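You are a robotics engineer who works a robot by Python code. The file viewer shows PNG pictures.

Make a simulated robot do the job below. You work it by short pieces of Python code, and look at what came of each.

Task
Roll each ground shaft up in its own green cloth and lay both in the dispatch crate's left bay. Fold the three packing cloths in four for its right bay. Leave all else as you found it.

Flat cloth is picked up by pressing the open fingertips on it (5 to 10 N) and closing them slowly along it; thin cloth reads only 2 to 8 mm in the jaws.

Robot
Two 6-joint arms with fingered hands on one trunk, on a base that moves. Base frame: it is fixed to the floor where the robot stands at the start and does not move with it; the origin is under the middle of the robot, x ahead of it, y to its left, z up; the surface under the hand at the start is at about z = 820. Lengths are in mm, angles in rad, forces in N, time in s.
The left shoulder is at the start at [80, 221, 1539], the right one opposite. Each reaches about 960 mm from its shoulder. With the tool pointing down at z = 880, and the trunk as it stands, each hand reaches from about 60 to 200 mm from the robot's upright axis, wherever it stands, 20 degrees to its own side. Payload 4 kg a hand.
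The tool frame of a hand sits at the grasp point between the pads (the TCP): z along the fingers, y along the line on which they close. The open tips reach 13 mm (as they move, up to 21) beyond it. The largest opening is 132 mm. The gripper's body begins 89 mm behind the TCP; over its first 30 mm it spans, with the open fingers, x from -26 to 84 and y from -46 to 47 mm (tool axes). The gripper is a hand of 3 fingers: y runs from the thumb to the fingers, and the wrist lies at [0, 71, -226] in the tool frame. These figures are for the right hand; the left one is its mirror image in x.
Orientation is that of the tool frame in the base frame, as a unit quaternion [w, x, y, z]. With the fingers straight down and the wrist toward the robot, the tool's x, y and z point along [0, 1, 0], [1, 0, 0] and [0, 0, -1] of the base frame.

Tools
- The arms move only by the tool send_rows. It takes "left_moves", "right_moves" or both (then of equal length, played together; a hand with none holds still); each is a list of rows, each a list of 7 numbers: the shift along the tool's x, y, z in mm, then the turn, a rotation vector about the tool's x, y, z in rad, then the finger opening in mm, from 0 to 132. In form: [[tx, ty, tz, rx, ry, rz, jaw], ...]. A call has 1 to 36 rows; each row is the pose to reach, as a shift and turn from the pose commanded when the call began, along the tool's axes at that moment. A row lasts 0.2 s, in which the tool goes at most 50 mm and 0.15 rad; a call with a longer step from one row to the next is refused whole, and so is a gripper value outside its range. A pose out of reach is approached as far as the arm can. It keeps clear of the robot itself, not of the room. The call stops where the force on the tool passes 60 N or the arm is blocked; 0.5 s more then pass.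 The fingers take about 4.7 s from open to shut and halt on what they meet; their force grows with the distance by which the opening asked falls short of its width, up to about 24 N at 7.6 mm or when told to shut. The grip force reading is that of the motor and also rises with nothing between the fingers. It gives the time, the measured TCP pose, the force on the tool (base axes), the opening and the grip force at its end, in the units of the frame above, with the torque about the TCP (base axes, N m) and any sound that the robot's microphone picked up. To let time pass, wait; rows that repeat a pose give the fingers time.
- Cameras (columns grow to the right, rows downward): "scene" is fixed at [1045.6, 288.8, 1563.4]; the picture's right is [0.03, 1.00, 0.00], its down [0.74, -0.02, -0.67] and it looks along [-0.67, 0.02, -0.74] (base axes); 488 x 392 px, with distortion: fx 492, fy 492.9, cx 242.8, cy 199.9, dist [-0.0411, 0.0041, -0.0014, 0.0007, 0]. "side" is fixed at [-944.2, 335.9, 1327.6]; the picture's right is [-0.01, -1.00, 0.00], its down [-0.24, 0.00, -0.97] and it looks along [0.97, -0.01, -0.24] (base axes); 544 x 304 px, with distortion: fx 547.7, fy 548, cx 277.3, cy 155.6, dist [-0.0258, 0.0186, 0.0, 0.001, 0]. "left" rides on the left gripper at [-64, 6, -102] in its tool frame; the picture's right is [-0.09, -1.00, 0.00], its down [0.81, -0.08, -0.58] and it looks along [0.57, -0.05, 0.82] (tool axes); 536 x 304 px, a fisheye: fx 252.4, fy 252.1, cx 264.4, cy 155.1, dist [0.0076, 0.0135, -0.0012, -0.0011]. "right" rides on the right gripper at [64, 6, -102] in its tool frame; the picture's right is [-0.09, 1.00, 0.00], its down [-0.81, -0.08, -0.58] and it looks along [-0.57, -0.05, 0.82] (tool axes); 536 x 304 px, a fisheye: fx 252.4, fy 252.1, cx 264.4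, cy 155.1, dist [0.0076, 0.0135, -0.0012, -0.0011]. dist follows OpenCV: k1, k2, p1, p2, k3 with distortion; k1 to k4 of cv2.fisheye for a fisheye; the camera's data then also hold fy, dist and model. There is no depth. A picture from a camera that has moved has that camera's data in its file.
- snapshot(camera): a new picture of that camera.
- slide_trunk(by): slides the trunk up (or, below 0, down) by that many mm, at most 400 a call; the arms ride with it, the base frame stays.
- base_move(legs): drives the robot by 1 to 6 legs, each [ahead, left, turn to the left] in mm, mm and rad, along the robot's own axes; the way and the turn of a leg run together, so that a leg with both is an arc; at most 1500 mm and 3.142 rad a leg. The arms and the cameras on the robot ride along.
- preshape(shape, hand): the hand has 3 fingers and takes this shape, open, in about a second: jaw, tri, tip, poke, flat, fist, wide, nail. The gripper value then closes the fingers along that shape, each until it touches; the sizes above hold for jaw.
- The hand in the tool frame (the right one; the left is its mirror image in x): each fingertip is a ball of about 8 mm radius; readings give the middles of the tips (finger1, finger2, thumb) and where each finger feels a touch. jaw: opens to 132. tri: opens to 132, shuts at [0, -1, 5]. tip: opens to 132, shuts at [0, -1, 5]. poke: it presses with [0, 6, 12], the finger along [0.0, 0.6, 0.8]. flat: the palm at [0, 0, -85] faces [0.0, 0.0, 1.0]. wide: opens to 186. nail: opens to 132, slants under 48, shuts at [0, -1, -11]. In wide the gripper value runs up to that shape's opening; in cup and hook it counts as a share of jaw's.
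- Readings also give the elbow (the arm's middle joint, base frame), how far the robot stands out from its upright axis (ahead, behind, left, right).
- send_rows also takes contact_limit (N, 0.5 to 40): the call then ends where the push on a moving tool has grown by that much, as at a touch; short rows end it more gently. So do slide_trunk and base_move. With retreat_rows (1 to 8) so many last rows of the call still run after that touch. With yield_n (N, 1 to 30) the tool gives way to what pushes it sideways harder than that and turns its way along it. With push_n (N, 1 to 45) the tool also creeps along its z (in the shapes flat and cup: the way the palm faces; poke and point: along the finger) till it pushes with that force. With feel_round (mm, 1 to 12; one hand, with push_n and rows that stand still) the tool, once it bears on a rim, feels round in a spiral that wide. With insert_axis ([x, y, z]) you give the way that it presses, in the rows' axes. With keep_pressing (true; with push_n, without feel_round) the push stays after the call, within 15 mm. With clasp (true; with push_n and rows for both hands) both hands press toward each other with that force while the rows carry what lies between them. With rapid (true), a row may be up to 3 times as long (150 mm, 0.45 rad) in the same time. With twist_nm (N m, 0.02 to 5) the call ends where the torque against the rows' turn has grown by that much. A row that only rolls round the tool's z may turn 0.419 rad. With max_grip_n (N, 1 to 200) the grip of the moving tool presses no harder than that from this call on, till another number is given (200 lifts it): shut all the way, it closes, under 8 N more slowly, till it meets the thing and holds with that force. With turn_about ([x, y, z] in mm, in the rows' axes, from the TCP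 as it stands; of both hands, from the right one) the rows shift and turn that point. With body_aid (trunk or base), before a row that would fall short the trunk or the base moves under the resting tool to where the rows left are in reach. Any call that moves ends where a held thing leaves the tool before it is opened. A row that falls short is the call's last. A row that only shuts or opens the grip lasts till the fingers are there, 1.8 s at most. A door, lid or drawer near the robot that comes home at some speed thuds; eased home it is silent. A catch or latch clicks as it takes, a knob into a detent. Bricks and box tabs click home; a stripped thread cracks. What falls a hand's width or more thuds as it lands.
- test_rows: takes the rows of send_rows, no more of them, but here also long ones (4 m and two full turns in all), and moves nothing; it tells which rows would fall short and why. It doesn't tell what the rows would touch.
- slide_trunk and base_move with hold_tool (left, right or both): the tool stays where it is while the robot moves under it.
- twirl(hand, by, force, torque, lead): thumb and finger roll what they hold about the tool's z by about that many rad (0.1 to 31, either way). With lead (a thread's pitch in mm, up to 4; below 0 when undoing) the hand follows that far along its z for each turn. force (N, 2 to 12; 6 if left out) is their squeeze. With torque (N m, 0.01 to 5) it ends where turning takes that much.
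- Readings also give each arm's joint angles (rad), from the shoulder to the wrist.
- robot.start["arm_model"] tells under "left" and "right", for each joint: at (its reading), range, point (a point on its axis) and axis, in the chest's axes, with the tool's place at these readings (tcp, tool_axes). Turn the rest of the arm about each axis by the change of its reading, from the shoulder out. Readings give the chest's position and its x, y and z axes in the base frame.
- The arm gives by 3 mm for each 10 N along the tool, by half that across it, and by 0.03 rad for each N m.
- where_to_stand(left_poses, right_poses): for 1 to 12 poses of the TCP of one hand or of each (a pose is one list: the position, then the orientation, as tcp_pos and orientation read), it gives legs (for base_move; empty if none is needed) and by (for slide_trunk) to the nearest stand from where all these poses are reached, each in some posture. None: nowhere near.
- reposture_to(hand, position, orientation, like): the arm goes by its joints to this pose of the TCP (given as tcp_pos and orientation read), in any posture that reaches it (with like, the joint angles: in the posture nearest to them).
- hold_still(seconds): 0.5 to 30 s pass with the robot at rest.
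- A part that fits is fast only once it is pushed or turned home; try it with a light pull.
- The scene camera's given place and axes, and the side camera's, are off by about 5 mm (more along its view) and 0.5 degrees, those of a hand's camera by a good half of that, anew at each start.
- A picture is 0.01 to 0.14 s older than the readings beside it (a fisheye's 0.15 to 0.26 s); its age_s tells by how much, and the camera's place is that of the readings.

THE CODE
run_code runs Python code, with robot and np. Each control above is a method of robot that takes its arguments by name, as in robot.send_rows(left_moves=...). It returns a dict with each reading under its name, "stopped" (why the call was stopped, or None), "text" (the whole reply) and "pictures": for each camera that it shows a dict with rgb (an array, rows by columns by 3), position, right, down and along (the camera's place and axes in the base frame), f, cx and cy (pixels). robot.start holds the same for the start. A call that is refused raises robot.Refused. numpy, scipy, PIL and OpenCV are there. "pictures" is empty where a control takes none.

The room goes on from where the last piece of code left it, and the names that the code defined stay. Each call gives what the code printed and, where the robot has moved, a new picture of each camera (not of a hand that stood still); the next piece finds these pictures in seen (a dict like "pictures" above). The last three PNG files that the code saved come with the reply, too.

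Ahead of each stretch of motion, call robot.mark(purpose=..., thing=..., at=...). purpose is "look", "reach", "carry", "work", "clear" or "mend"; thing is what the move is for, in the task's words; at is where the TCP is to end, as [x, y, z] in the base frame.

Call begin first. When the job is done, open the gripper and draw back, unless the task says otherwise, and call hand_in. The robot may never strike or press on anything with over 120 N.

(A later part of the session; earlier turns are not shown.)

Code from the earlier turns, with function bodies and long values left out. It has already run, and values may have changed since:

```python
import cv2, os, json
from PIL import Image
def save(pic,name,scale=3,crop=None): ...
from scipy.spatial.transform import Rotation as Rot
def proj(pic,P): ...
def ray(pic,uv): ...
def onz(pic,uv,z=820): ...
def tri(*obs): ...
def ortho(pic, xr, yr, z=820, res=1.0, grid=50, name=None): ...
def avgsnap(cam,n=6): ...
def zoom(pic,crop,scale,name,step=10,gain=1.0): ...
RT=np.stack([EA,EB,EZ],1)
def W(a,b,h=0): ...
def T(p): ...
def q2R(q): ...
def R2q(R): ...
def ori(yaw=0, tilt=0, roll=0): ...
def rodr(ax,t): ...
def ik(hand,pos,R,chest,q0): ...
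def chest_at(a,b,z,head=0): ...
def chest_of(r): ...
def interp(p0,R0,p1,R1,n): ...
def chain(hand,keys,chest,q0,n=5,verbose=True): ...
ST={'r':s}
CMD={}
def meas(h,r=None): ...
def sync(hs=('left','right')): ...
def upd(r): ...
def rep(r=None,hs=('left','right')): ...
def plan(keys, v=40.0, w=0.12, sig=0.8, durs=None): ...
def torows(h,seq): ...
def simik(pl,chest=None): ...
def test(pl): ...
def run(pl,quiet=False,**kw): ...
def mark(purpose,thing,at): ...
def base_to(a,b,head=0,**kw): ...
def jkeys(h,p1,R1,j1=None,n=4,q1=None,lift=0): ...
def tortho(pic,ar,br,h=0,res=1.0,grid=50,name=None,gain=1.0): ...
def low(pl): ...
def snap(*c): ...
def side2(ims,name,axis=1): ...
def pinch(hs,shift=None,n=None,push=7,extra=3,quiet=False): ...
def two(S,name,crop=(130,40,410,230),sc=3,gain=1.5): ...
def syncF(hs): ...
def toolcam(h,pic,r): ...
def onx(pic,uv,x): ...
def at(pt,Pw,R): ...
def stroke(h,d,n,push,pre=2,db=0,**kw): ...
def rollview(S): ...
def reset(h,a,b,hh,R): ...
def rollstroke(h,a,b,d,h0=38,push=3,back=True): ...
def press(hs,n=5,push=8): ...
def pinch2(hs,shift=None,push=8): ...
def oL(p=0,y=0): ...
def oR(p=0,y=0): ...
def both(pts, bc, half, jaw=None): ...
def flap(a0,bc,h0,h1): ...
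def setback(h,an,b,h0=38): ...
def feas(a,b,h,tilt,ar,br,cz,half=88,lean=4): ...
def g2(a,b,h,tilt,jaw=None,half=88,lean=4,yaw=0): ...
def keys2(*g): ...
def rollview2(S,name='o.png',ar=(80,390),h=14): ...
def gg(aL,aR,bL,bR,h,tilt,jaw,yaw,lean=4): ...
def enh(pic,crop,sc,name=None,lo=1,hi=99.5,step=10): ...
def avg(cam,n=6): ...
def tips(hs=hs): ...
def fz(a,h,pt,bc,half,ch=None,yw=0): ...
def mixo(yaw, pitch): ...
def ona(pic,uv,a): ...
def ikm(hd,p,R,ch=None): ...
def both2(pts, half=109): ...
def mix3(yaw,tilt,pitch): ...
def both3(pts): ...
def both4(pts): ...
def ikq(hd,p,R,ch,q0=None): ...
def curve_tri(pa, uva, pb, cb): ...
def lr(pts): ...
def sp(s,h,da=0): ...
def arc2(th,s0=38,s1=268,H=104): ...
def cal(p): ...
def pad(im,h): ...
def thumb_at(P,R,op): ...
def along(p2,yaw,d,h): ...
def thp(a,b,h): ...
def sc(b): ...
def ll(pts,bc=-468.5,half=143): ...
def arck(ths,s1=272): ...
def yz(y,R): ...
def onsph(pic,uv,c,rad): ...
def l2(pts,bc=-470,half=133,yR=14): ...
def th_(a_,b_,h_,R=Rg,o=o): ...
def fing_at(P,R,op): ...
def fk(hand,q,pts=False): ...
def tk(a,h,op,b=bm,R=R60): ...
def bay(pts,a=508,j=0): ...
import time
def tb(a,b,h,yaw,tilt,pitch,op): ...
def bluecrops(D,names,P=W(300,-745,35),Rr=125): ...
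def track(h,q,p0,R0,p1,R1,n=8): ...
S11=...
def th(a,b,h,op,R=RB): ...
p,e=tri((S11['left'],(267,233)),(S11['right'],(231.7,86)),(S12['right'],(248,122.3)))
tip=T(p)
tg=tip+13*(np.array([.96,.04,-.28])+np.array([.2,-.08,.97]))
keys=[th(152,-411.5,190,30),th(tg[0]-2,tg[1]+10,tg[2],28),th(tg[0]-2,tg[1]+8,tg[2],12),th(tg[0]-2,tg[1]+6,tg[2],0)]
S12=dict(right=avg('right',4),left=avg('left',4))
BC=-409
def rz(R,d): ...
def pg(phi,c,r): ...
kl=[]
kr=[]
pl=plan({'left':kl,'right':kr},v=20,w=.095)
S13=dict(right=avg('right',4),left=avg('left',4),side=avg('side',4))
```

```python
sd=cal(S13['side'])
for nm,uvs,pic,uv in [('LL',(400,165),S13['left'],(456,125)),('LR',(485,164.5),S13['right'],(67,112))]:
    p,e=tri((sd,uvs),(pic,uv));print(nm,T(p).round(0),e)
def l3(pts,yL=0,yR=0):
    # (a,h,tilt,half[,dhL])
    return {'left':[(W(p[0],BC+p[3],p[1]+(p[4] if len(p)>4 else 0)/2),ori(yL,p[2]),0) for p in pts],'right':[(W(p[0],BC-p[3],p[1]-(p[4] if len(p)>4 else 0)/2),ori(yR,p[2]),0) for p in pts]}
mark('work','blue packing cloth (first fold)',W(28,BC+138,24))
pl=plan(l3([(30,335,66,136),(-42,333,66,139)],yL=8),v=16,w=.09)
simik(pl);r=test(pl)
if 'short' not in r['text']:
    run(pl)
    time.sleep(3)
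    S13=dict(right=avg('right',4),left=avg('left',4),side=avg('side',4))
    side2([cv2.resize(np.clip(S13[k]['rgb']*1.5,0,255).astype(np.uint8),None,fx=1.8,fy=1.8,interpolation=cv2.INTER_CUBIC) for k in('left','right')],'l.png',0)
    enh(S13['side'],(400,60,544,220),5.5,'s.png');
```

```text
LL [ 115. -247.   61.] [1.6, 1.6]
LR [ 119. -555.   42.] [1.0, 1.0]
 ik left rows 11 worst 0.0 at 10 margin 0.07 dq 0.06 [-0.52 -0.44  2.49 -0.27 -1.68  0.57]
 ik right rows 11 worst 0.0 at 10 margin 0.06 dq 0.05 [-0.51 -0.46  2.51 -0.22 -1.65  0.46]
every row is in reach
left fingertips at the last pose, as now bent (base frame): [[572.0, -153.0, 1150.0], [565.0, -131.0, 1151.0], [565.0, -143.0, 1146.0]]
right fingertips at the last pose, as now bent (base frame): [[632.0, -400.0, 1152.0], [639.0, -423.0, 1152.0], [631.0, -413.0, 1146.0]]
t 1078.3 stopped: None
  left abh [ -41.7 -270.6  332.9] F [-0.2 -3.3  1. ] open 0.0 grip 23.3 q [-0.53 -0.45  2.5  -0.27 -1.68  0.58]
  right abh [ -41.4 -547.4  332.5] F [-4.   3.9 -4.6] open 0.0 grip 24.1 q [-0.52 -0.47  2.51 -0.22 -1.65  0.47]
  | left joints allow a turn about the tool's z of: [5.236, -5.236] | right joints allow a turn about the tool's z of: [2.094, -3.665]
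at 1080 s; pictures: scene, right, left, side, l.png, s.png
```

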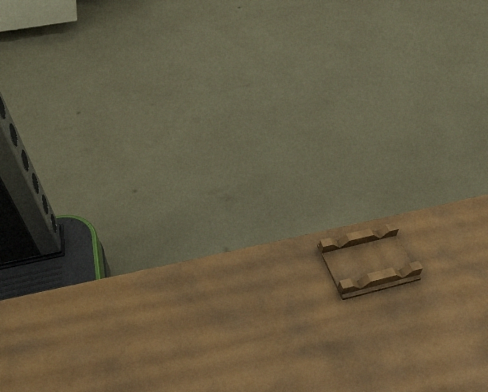

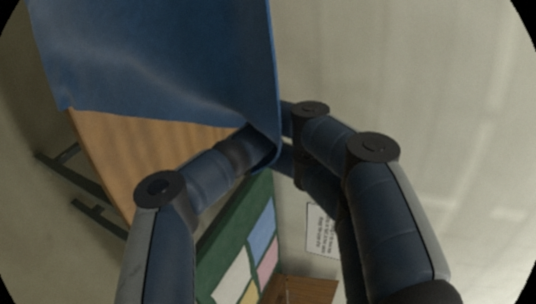

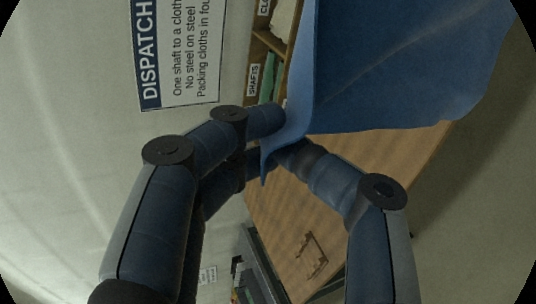

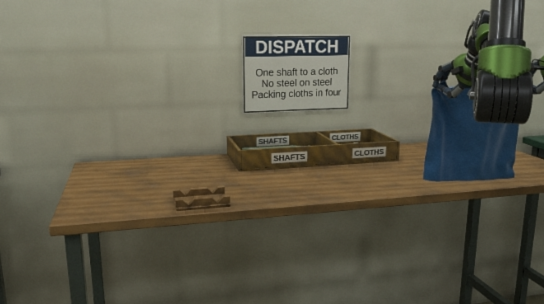

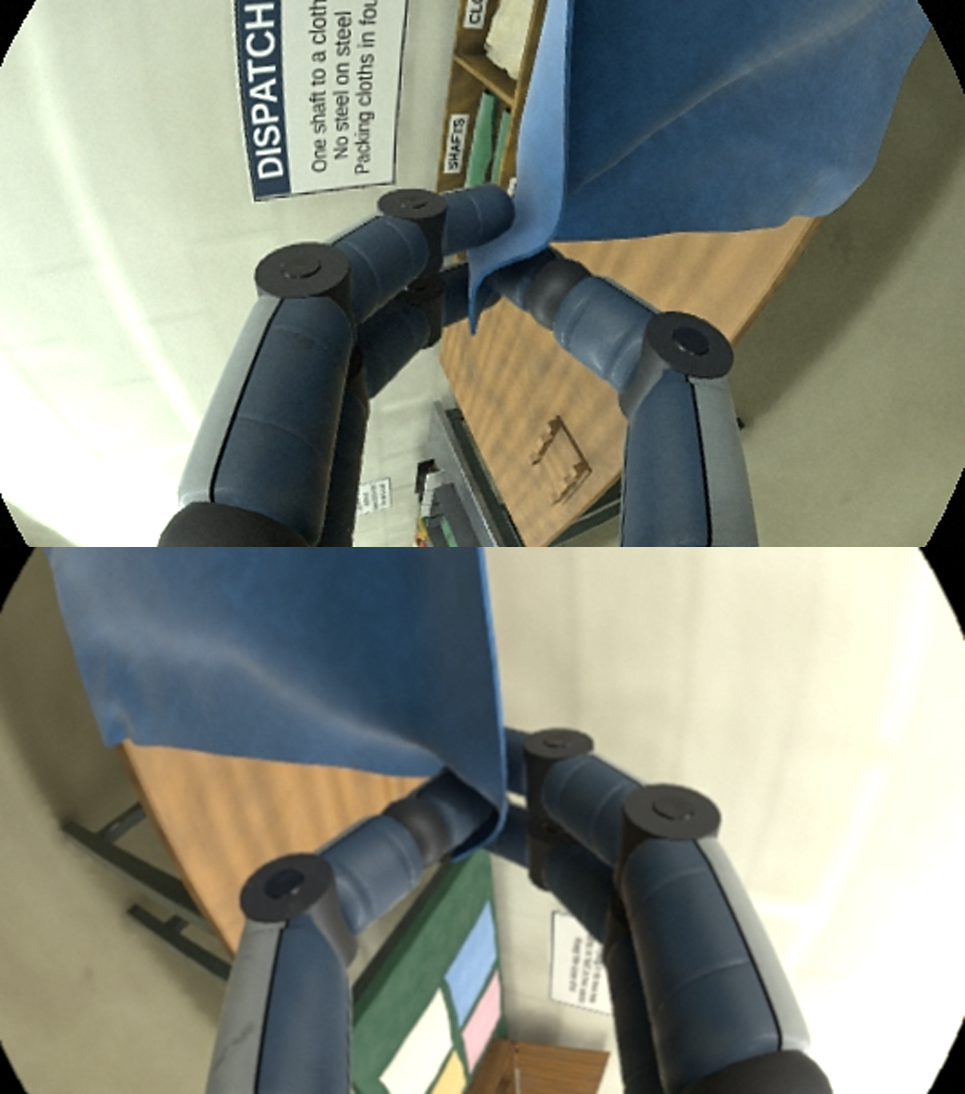

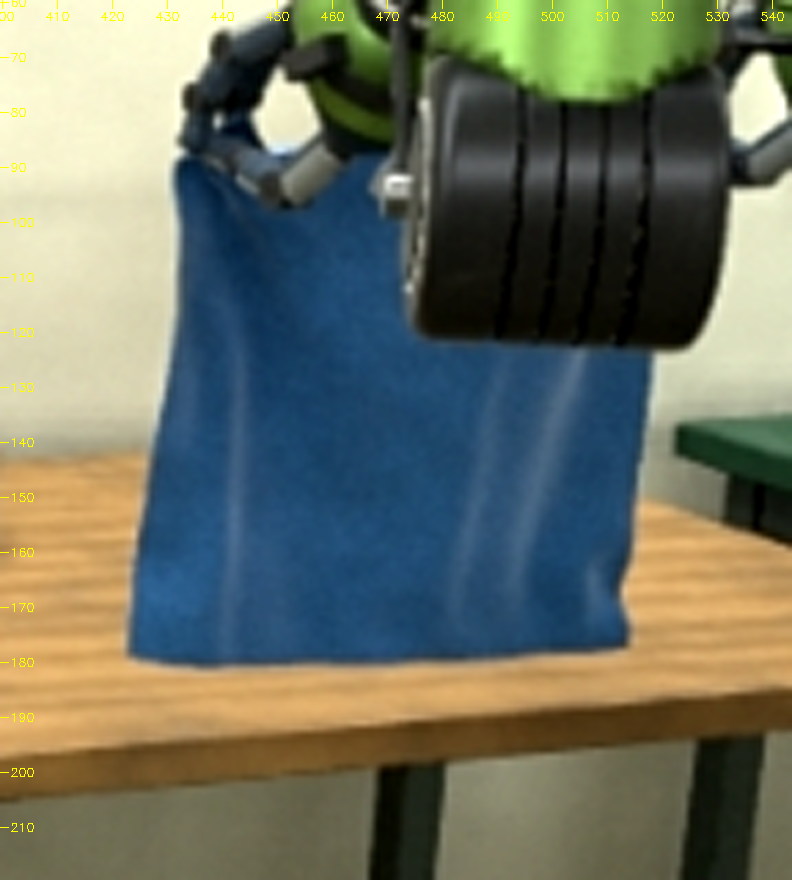

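```python
pl=plan(l3([(-44,258,62,138),(10,244,60,138),(70,196,56,138),(128,146,52,138),(190,131,50,138)],yL=6),v=[18,14,16,16,14],w=.09)
simik(pl);r=test(pl)
if 'short' not in r['text']:
    run(pl)
    time.sleep(1)
    S14=dict(right=avg('right',4),left=avg('left',4),side=avg('side',4))
    side2([cv2.resize(np.clip(S14[k]['rgb']*1.4,0,255).astype(np.uint8),None,fx=1.8,fy=1.8,interpolation=cv2.INTER_CUBIC) for k in('left','right')],'l.png',0)
    enh(S14['side'],(380,100,544,220),6,'s.png');
```

```text
ik left rows 25 worst 0.0 at 0 margin 0.08 dq 0.06 [-0.2   0.21  1.37 -0.05 -1.42  0.29]
 ik right rows 25 worst 0.0 at 0 margin 0.07 dq 0.06 [-0.2   0.21  1.39 -0.04 -1.42  0.21]
every row is in reach
left fingertips at the last pose, as now bent (base frame): [[799.0, -101.0, 948.0], [791.0, -78.0, 948.0], [789.0, -91.0, 944.0]]
right fingertips at the last pose, as now bent (base frame): [[858.0, -346.0, 948.0], [864.0, -369.0, 948.0], [855.0, -359.0, 944.0]]
t 1085.1 stopped: None
  left abh [ 190.6 -271.2  130.4] F [-0.7 -1.6  0.3] open 0.0 grip 23.9 q [-0.2   0.2   1.4  -0.06 -1.43  0.3 ]
  right abh [ 191.  -546.8  129.8] F [-3.9  3.3 -3.8] open 0.0 grip 24.2 q [-0.2   0.19  1.42 -0.04 -1.43  0.21]
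  | left joints allow a turn about the tool's z of: [3.491, -2.269] | right joints allow a turn about the tool's z of: [2.443, -3.316]
at 1086 s; pictures: scene, right, left, side, l.png, s.png
```

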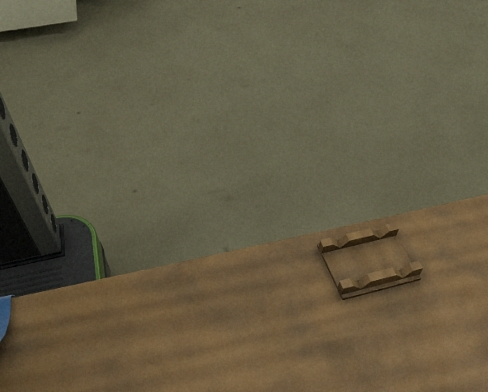

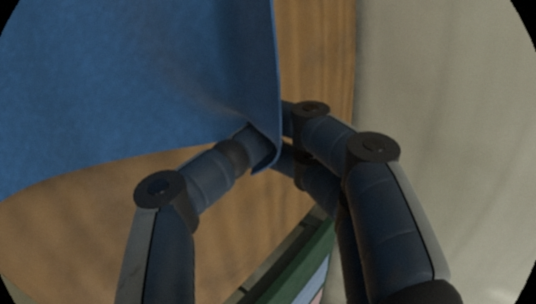

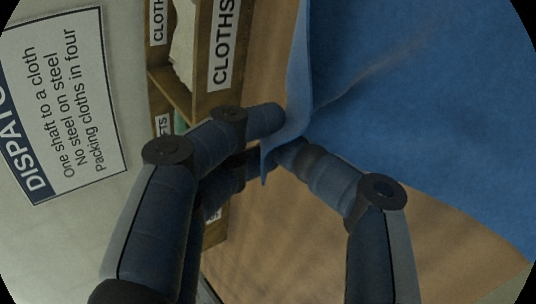

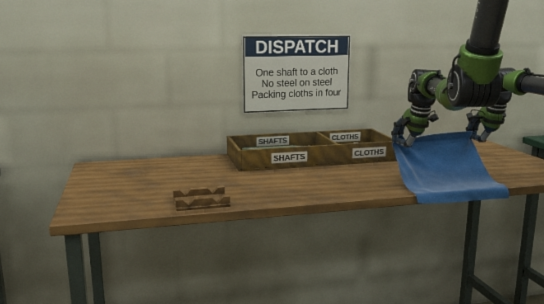

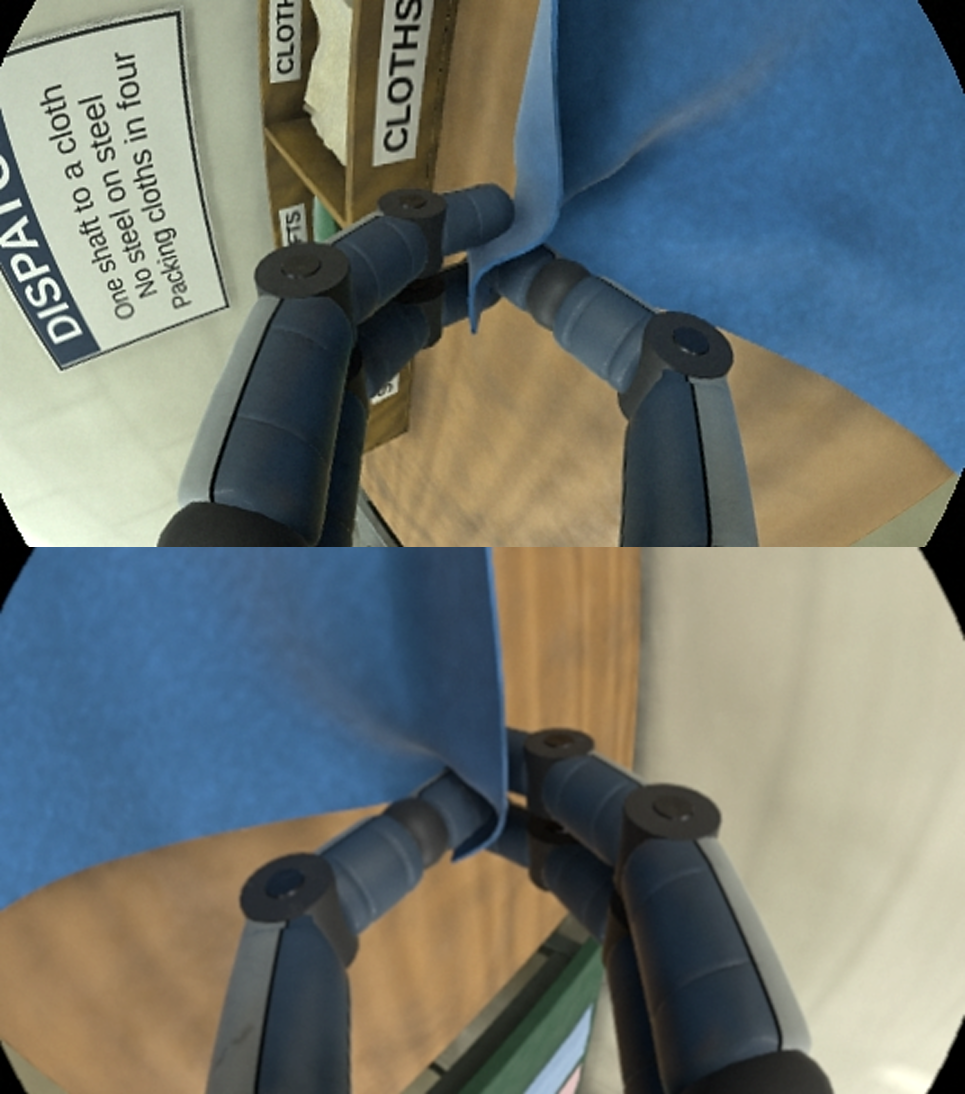

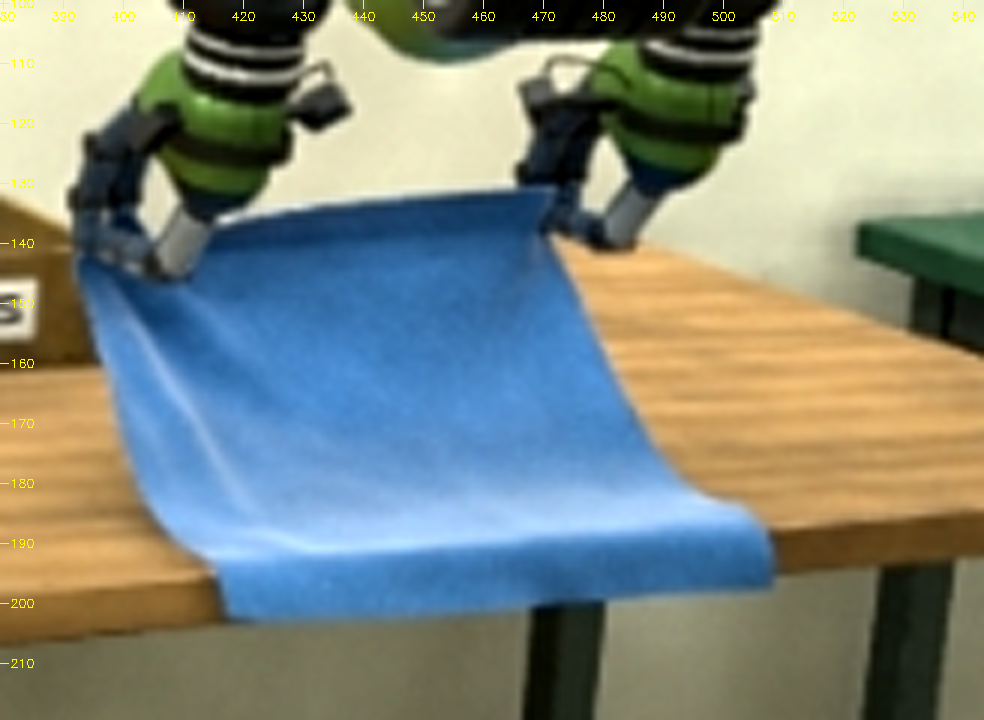

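```python
pl=plan(l3([(242,120,48,138)],yL=6),v=11,w=.09)
run(pl)
time.sleep(1)
S14=dict(right=avg('right',4),left=avg('left',4),side=avg('side',4),scene=avg('scene',4))
side2([cv2.resize(np.clip(S14[k]['rgb']*1.4,0,255).astype(np.uint8),None,fx=1.8,fy=1.8,interpolation=cv2.INTER_CUBIC) for k in('left','right')],'l.png',0)
enh(S14['side'],(380,100,544,220),6,'s.png')
side2([tortho(S14['scene'],(-40,200),(-300,-200),h=2,res=.4,gain=1.5,grid=20),tortho(cal(S14['side']),(-40,200),(-620,-200),h=2,res=.4,gain=1.5,grid=20)],'o.png')
```

```text
t 1087.8 stopped: None
  left abh [ 243.  -271.5  119.4] F [-0.2 -1.5  0.4] open 0.0 grip 23.9 q [-0.18  0.37  1.14 -0.04 -1.37  0.28]
  right abh [ 243.  -547.   118.7] F [-3.8  3.1 -3.8] open 0.0 grip 23.9 q [-0.18  0.36  1.15 -0.03 -1.37  0.19]
  | left joints allow a turn about the tool's z of: [3.491, -2.269] | right joints allow a turn about the tool's z of: [2.443, -3.316]
at 1088 s; pictures: scene, right, left, side, l.png, s.png, o.png
```

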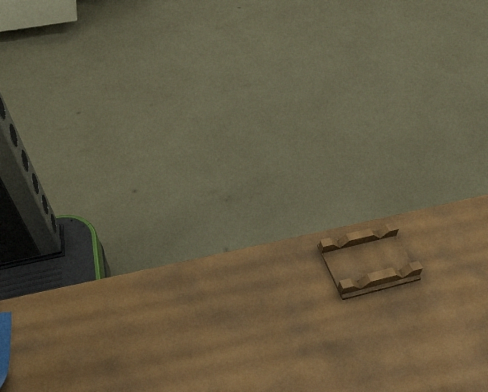

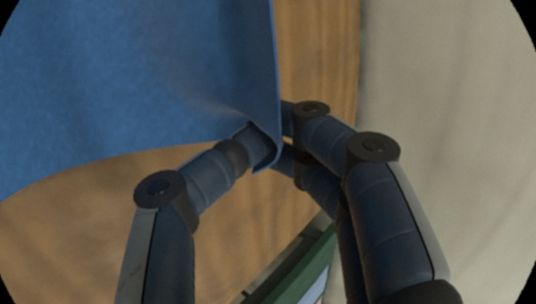

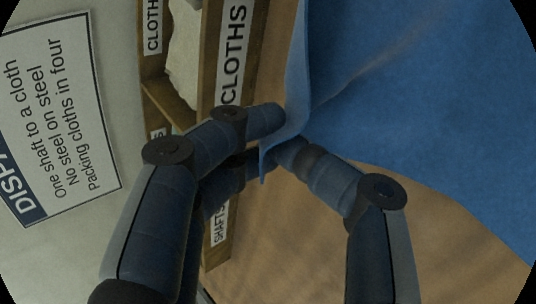

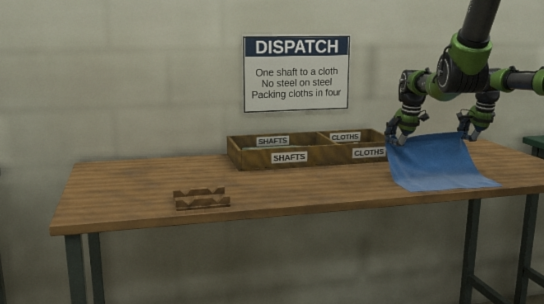

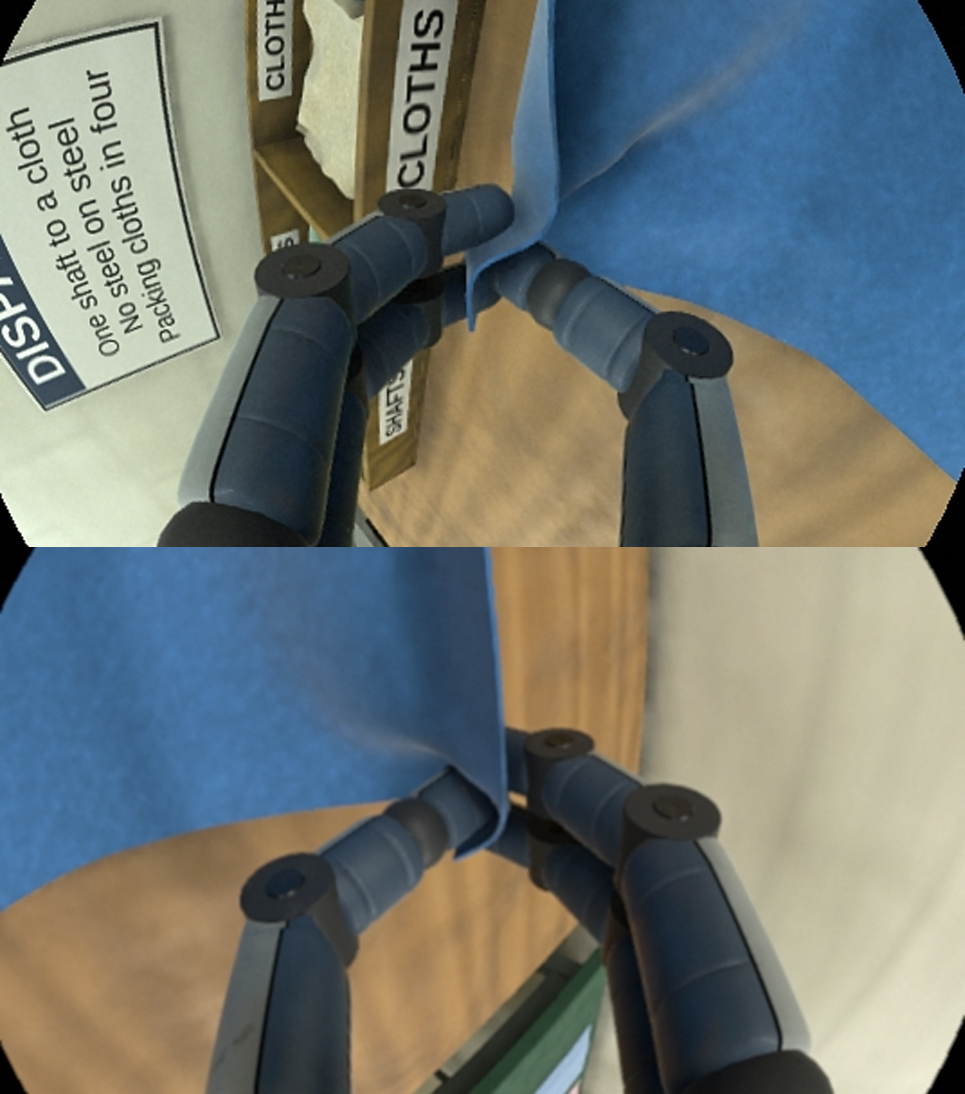

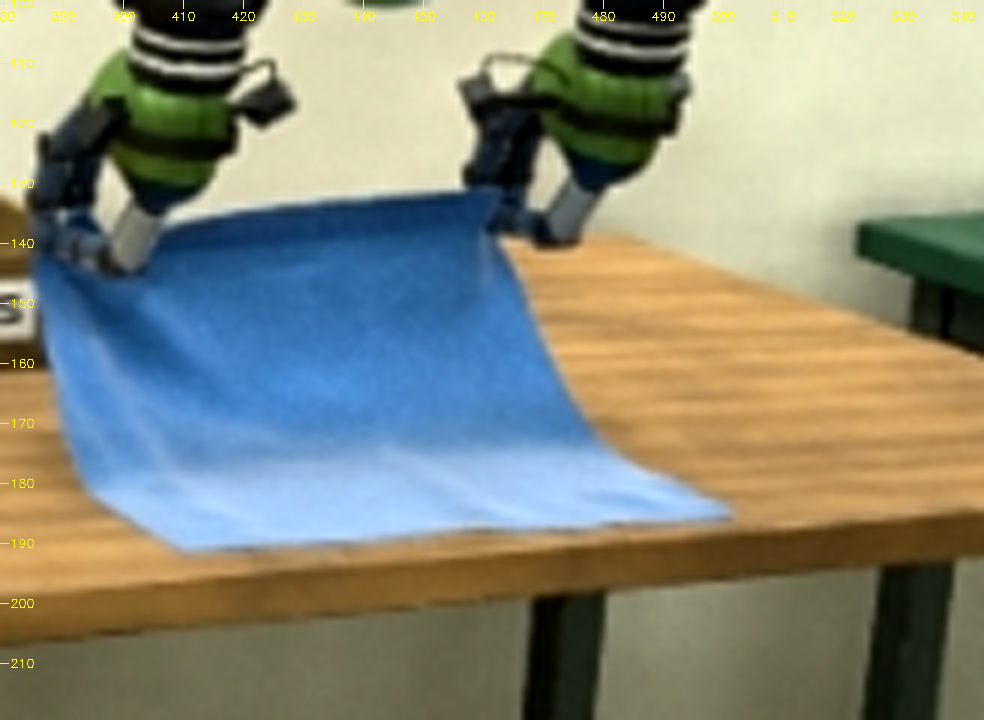

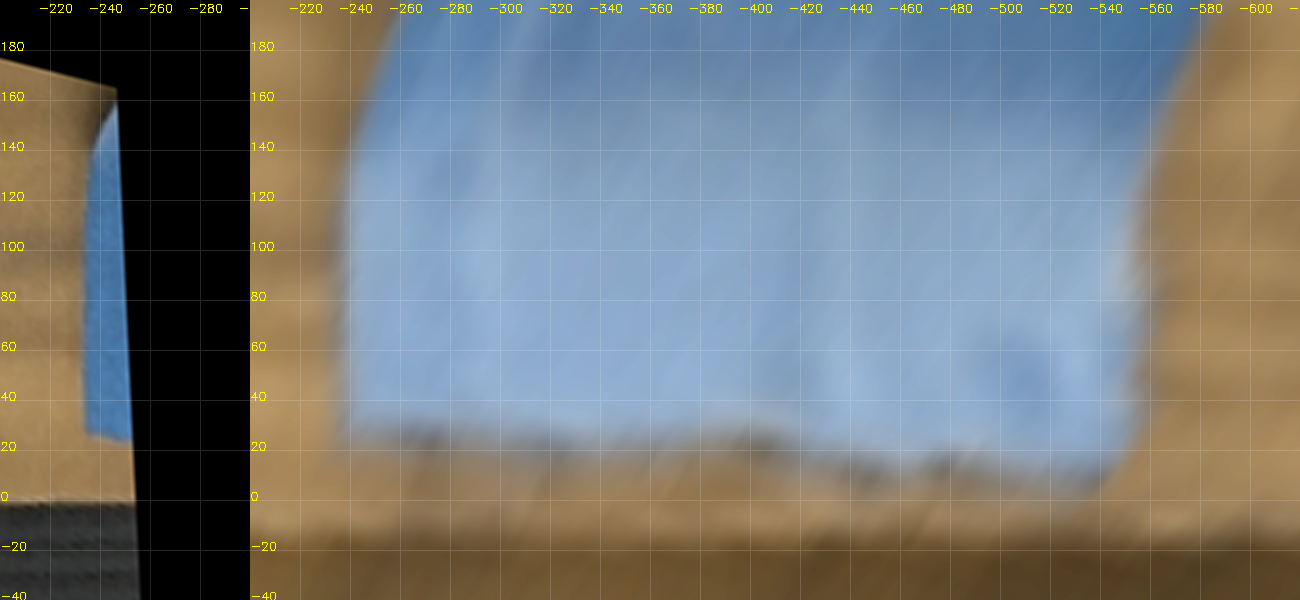

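```python
def l4(pts,yL=4,yR=-2):
    # (a,h,tilt,bc,da)
    return {'left':[(W(p[0]+p[4],p[3]+138,p[1]),ori(yL,p[2]),0) for p in pts],'right':[(W(p[0]-p[4],p[3]-138,p[1]),ori(yR,p[2]),0) for p in pts]}
pl=plan(l4([(204,130,48,-404,2),(170,127,46,-399,4),(136,97,44,-394,6),(98,62,41,-391,7)]),v=[13,13,13,12],w=.09)
simik(pl)
run(pl)
time.sleep(1)
S15=dict(right=avg('right',4),left=avg('left',4),side=avg('side',4),scene=avg('scene',4))
side2([cv2.resize(np.clip(S15[k]['rgb']*1.4,0,255).astype(np.uint8),None,fx=1.8,fy=1.8,interpolation=cv2.INTER_CUBIC) for k in('left','right')],'l.png',0)
enh(S15['side'],(380,100,544,220),6,'s.png')
side2([tortho(S15['left'],(-30,200),(-340,-190),h=2,res=.35,gain=1.5,grid=20),tortho(S15['right'],(-30,200),(-600,-450),h=2,res=.35,gain=1.5,grid=20)],'o.png')
```

```text
ik left rows 17 worst 0.0 at 5 margin 0.5 dq 0.06 [-0.16  0.07  1.41 -0.   -1.46  0.22]
 ik right rows 17 worst 0.0 at 0 margin 0.49 dq 0.06 [-0.29  0.05  1.43 -0.01 -1.47  0.33]
t 1091.7 stopped: None
  left abh [ 106.5 -253.7   61.2] F [-0.3 -1.7  0.2] open 0.0 grip 24.4 q [-0.17  0.06  1.42 -0.   -1.46  0.22]
  right abh [  92.5 -529.    60.9] F [-2.8  3.4 -2.7] open 0.0 grip 23.5 q [-0.28  0.05  1.44 -0.   -1.47  0.33]
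  | left joints allow a turn about the tool's z of: [3.316, -2.443] | right joints allow a turn about the tool's z of: [2.269, -3.491]
at 1092 s; pictures: scene, right, left, side, l.png, s.png, o.png
```

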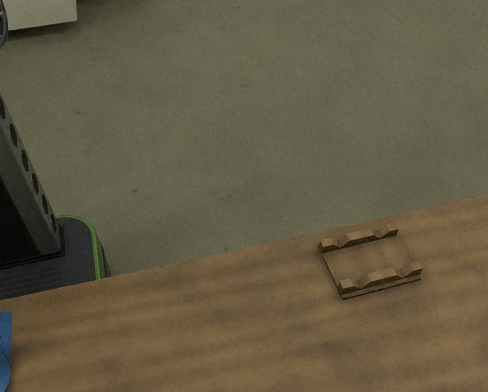

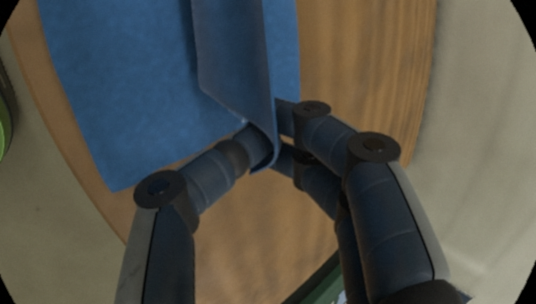

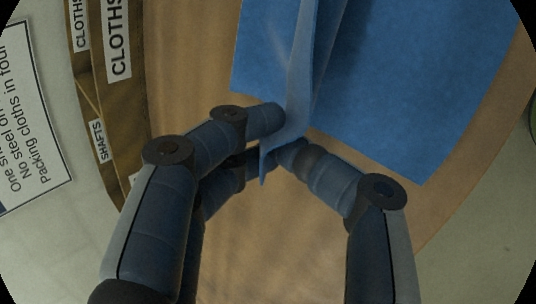

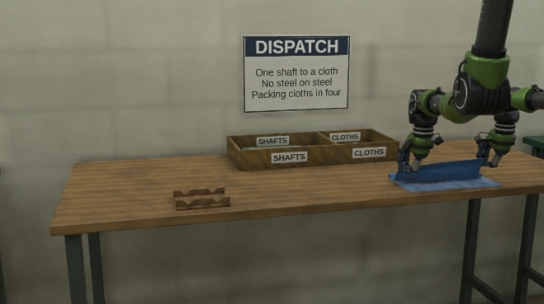

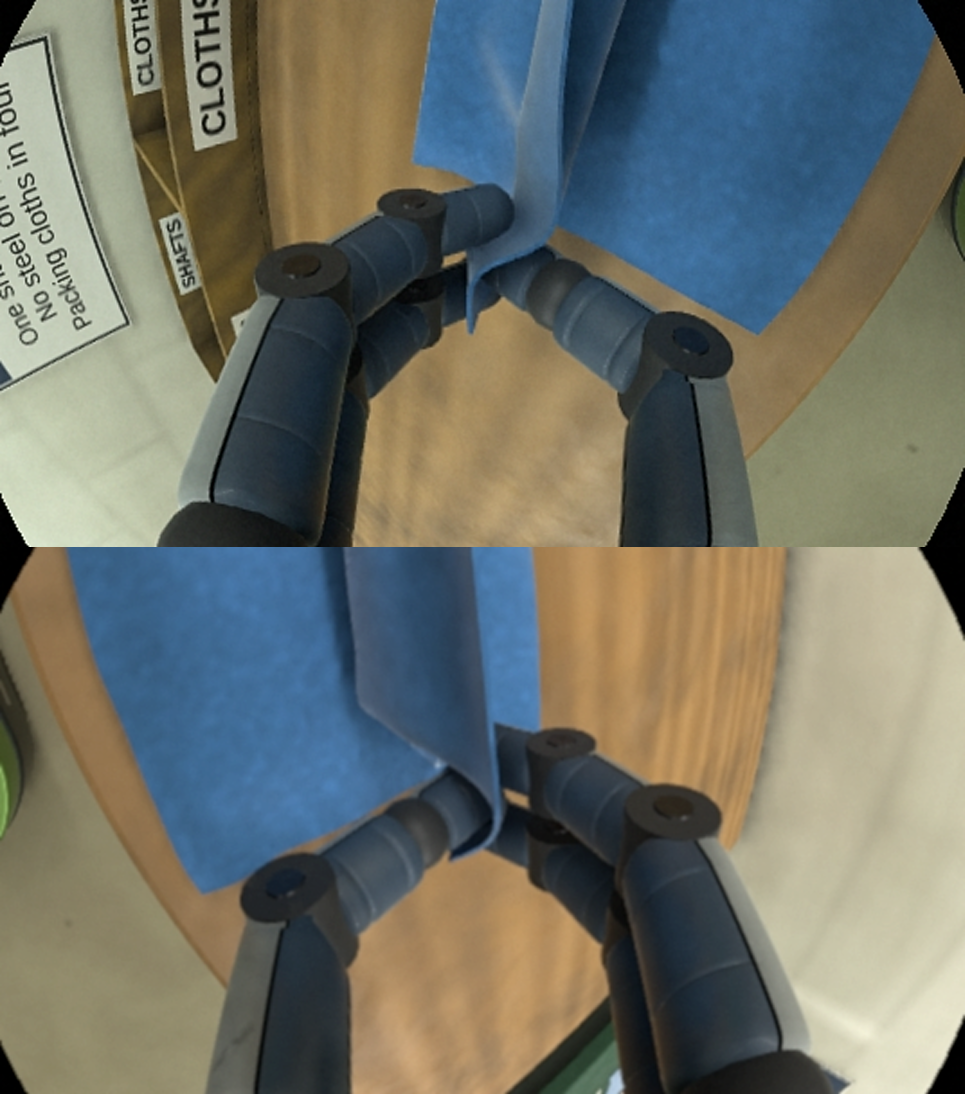

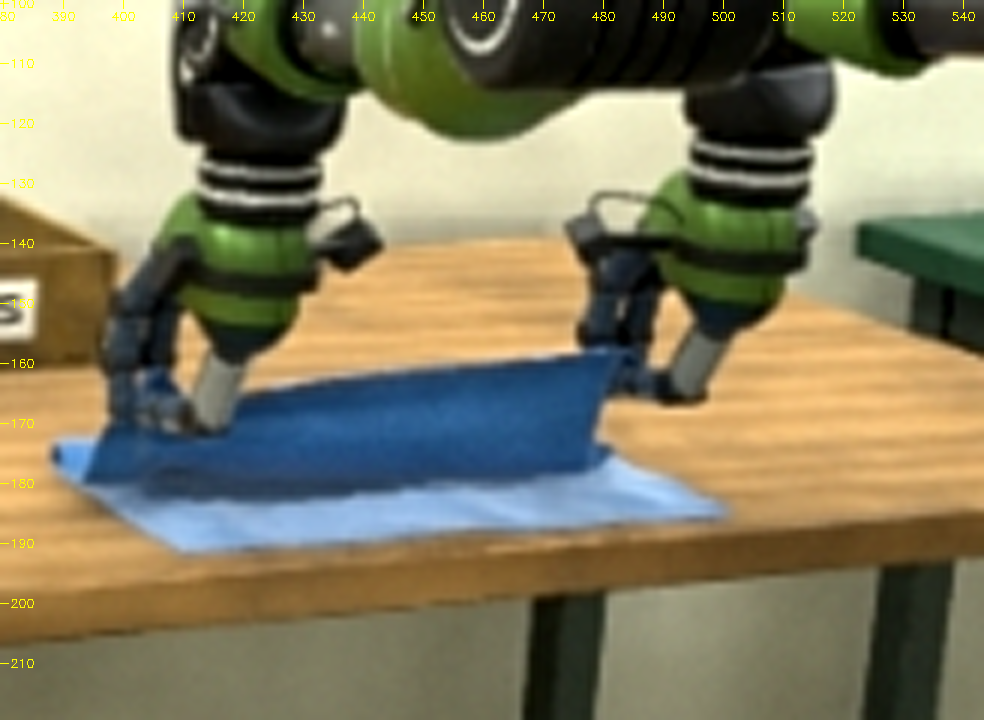

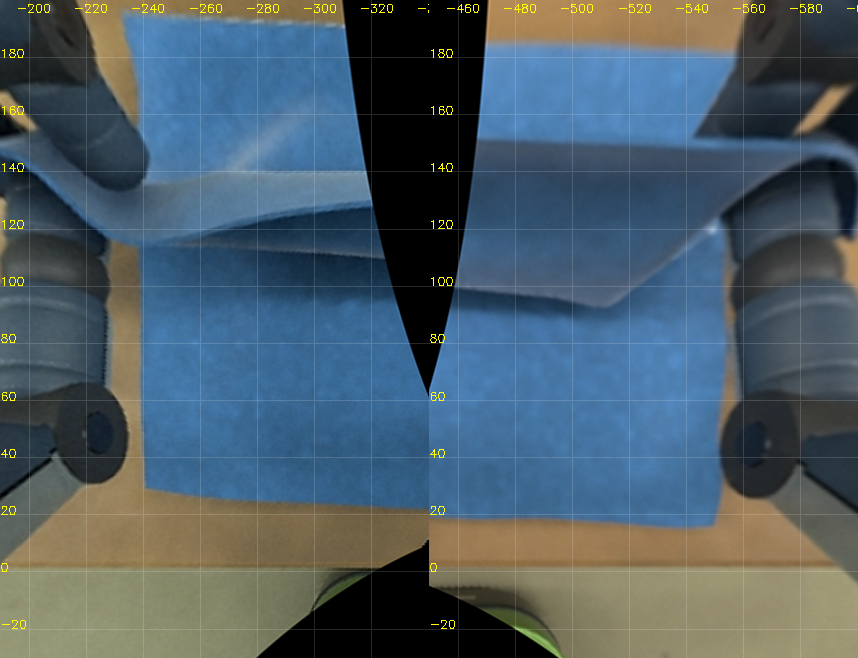

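```python
pl=plan(l4([(68,37,39,-394,6.5),(41,24,38,-395,6.5)]),v=[10,8],w=.09,sig=.6)
run(pl)
time.sleep(1)
S15=dict(right=avg('right',4),left=avg('left',4),side=avg('side',4),scene=avg('scene',4))
side2([cv2.resize(np.clip(S15[k]['rgb']*1.4,0,255).astype(np.uint8),None,fx=1.8,fy=1.8,interpolation=cv2.INTER_CUBIC) for k in('left','right')],'l.png',0)
enh(S15['side'],(380,130,530,210),7,'s.png')
side2([tortho(S15['left'],(-30,200),(-340,-190),h=4,res=.35,gain=1.5,grid=20),tortho(S15['right'],(-30,200),(-600,-450),h=4,res=.35,gain=1.5,grid=20)],'o.png')
```

```text
t 1094.6 stopped: None
  left abh [  48.3 -257.6   24.1] F [ 0.1 -1.9  1. ] open 0.0 grip 23.9 q [-0.19 -0.04  1.44  0.01 -1.43  0.25]
  right abh [  35.7 -533.2   22.9] F [-2.8  3.1 -2.8] open 0.0 grip 24.1 q [-0.31 -0.05  1.44  0.01 -1.42  0.36]
  | left joints allow a turn about the tool's z of: [3.316, -2.443] | right joints allow a turn about the tool's z of: [2.269, -3.491]
at 1095 s; pictures: scene, right, left, side, l.png, s.png, o.png
```

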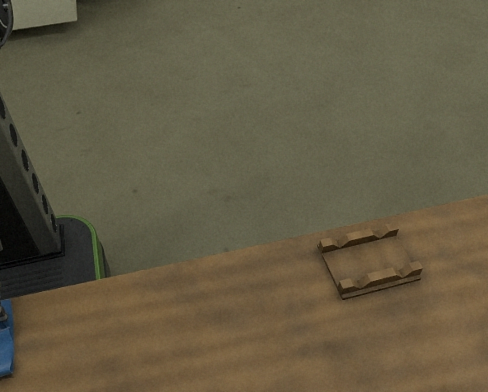

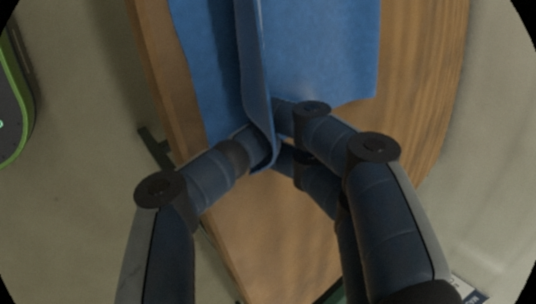

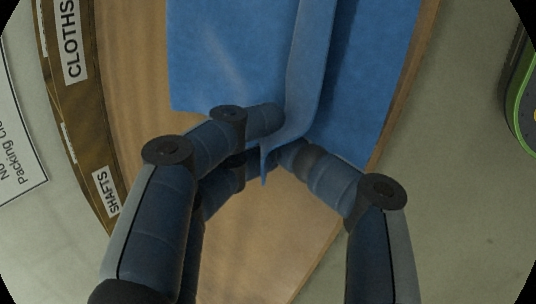

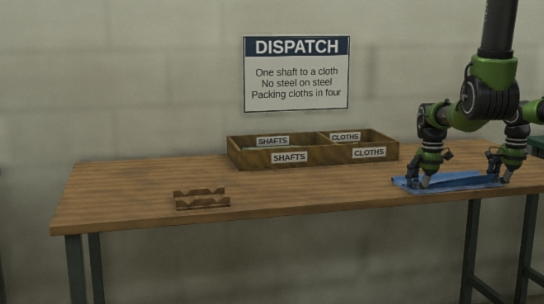

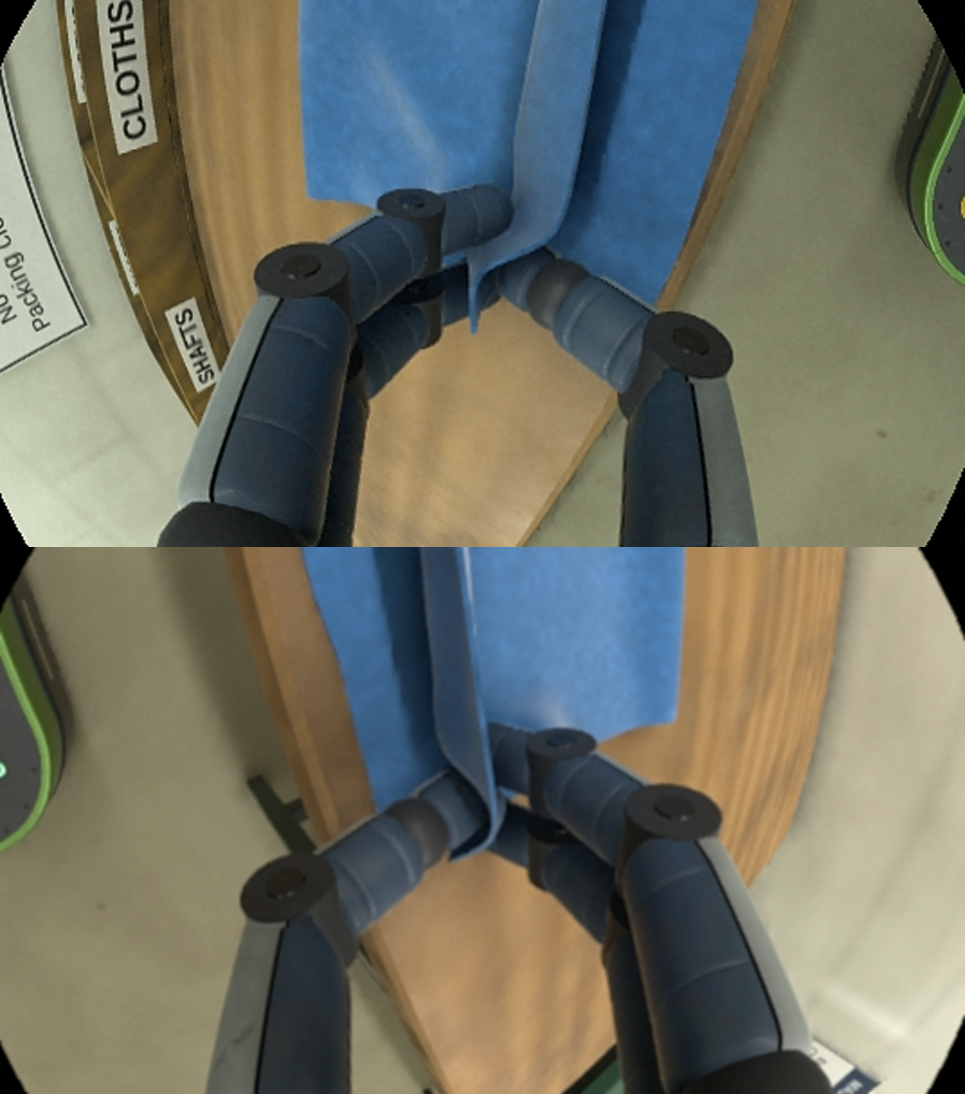

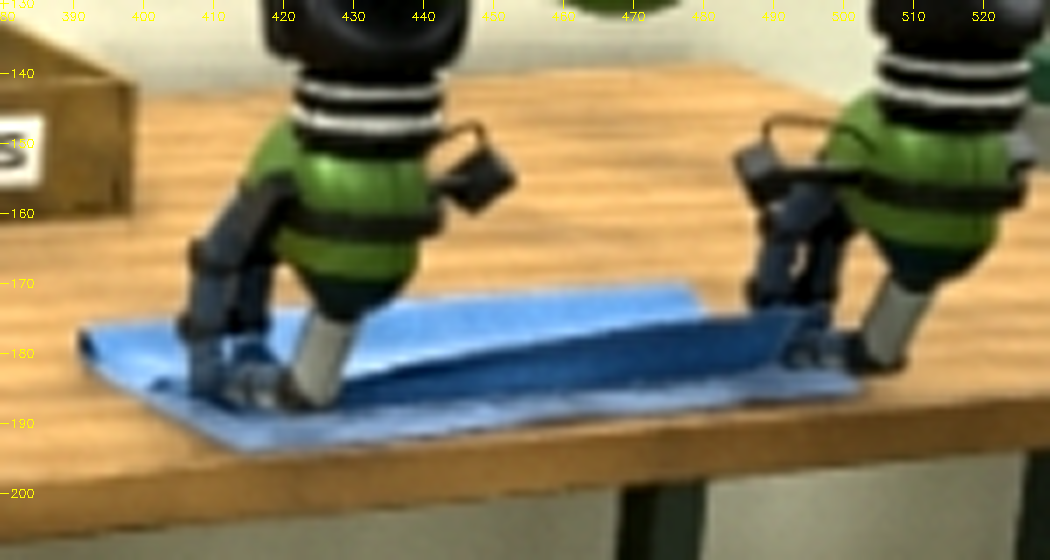

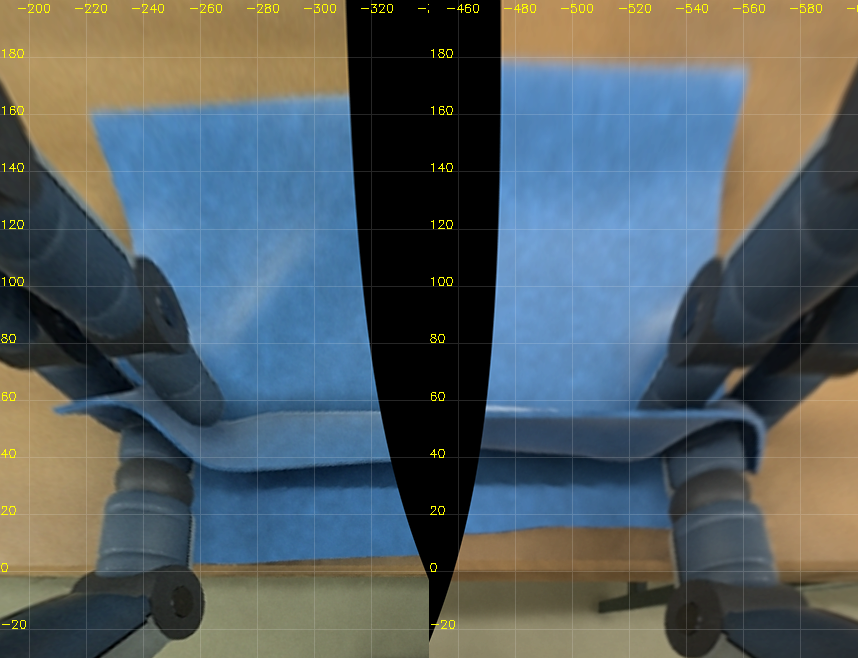

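```python
mark('clear','blue packing cloth (first fold made)',W(10,-257,100))
def rel(h,da,dh,op,tilt,yaw):
    p=T(CMD[h][0]);return (W(p[0]+da,p[1],p[2]+dh),ori(yaw,tilt),op)
keys={h:[rel(h,-6,2,12,38,y),rel(h,-20,5,24,38,y),rel(h,-30,30,28,38,y),rel(h,-26,85,34,36,y)] for h,y in(('left',4),('right',-2))}
pl=plan(keys,v=[5,6,10,18],w=.09,sig=.6)
run(pl)
time.sleep(1.5)
S16=dict(right=avg('right',4),left=avg('left',4),side=avg('side',4),scene=avg('scene',4))
enh(S16['side'],(380,130,530,210),7,'s.png')
side2([tortho(S16['left'],(-30,200),(-380,-190),h=4,res=.35,gain=1.5,grid=20),tortho(S16['right'],(-30,200),(-600,-410),h=4,res=.35,gain=1.5,grid=20)],'o.png')
```

```text
t 1098.1 stopped: None
  left abh [  22.6 -257.4  108.1] F [-1.2 -0.2 -0.1] open 33.5 grip 0.1 q [-0.2  -0.12  1.78  0.02 -1.72  0.26]
  right abh [   9.9 -533.   107.9] F [-2.7  2.2 -3. ] open 34.0 grip 0.0 q [-0.33 -0.13  1.79  0.03 -1.72  0.38]
  | left joints allow a turn about the tool's z of: [3.316, -2.618] | right joints allow a turn about the tool's z of: [2.443, -3.491]
at 1098 s; pictures: scene, right, left, side, s.png, o.png
```

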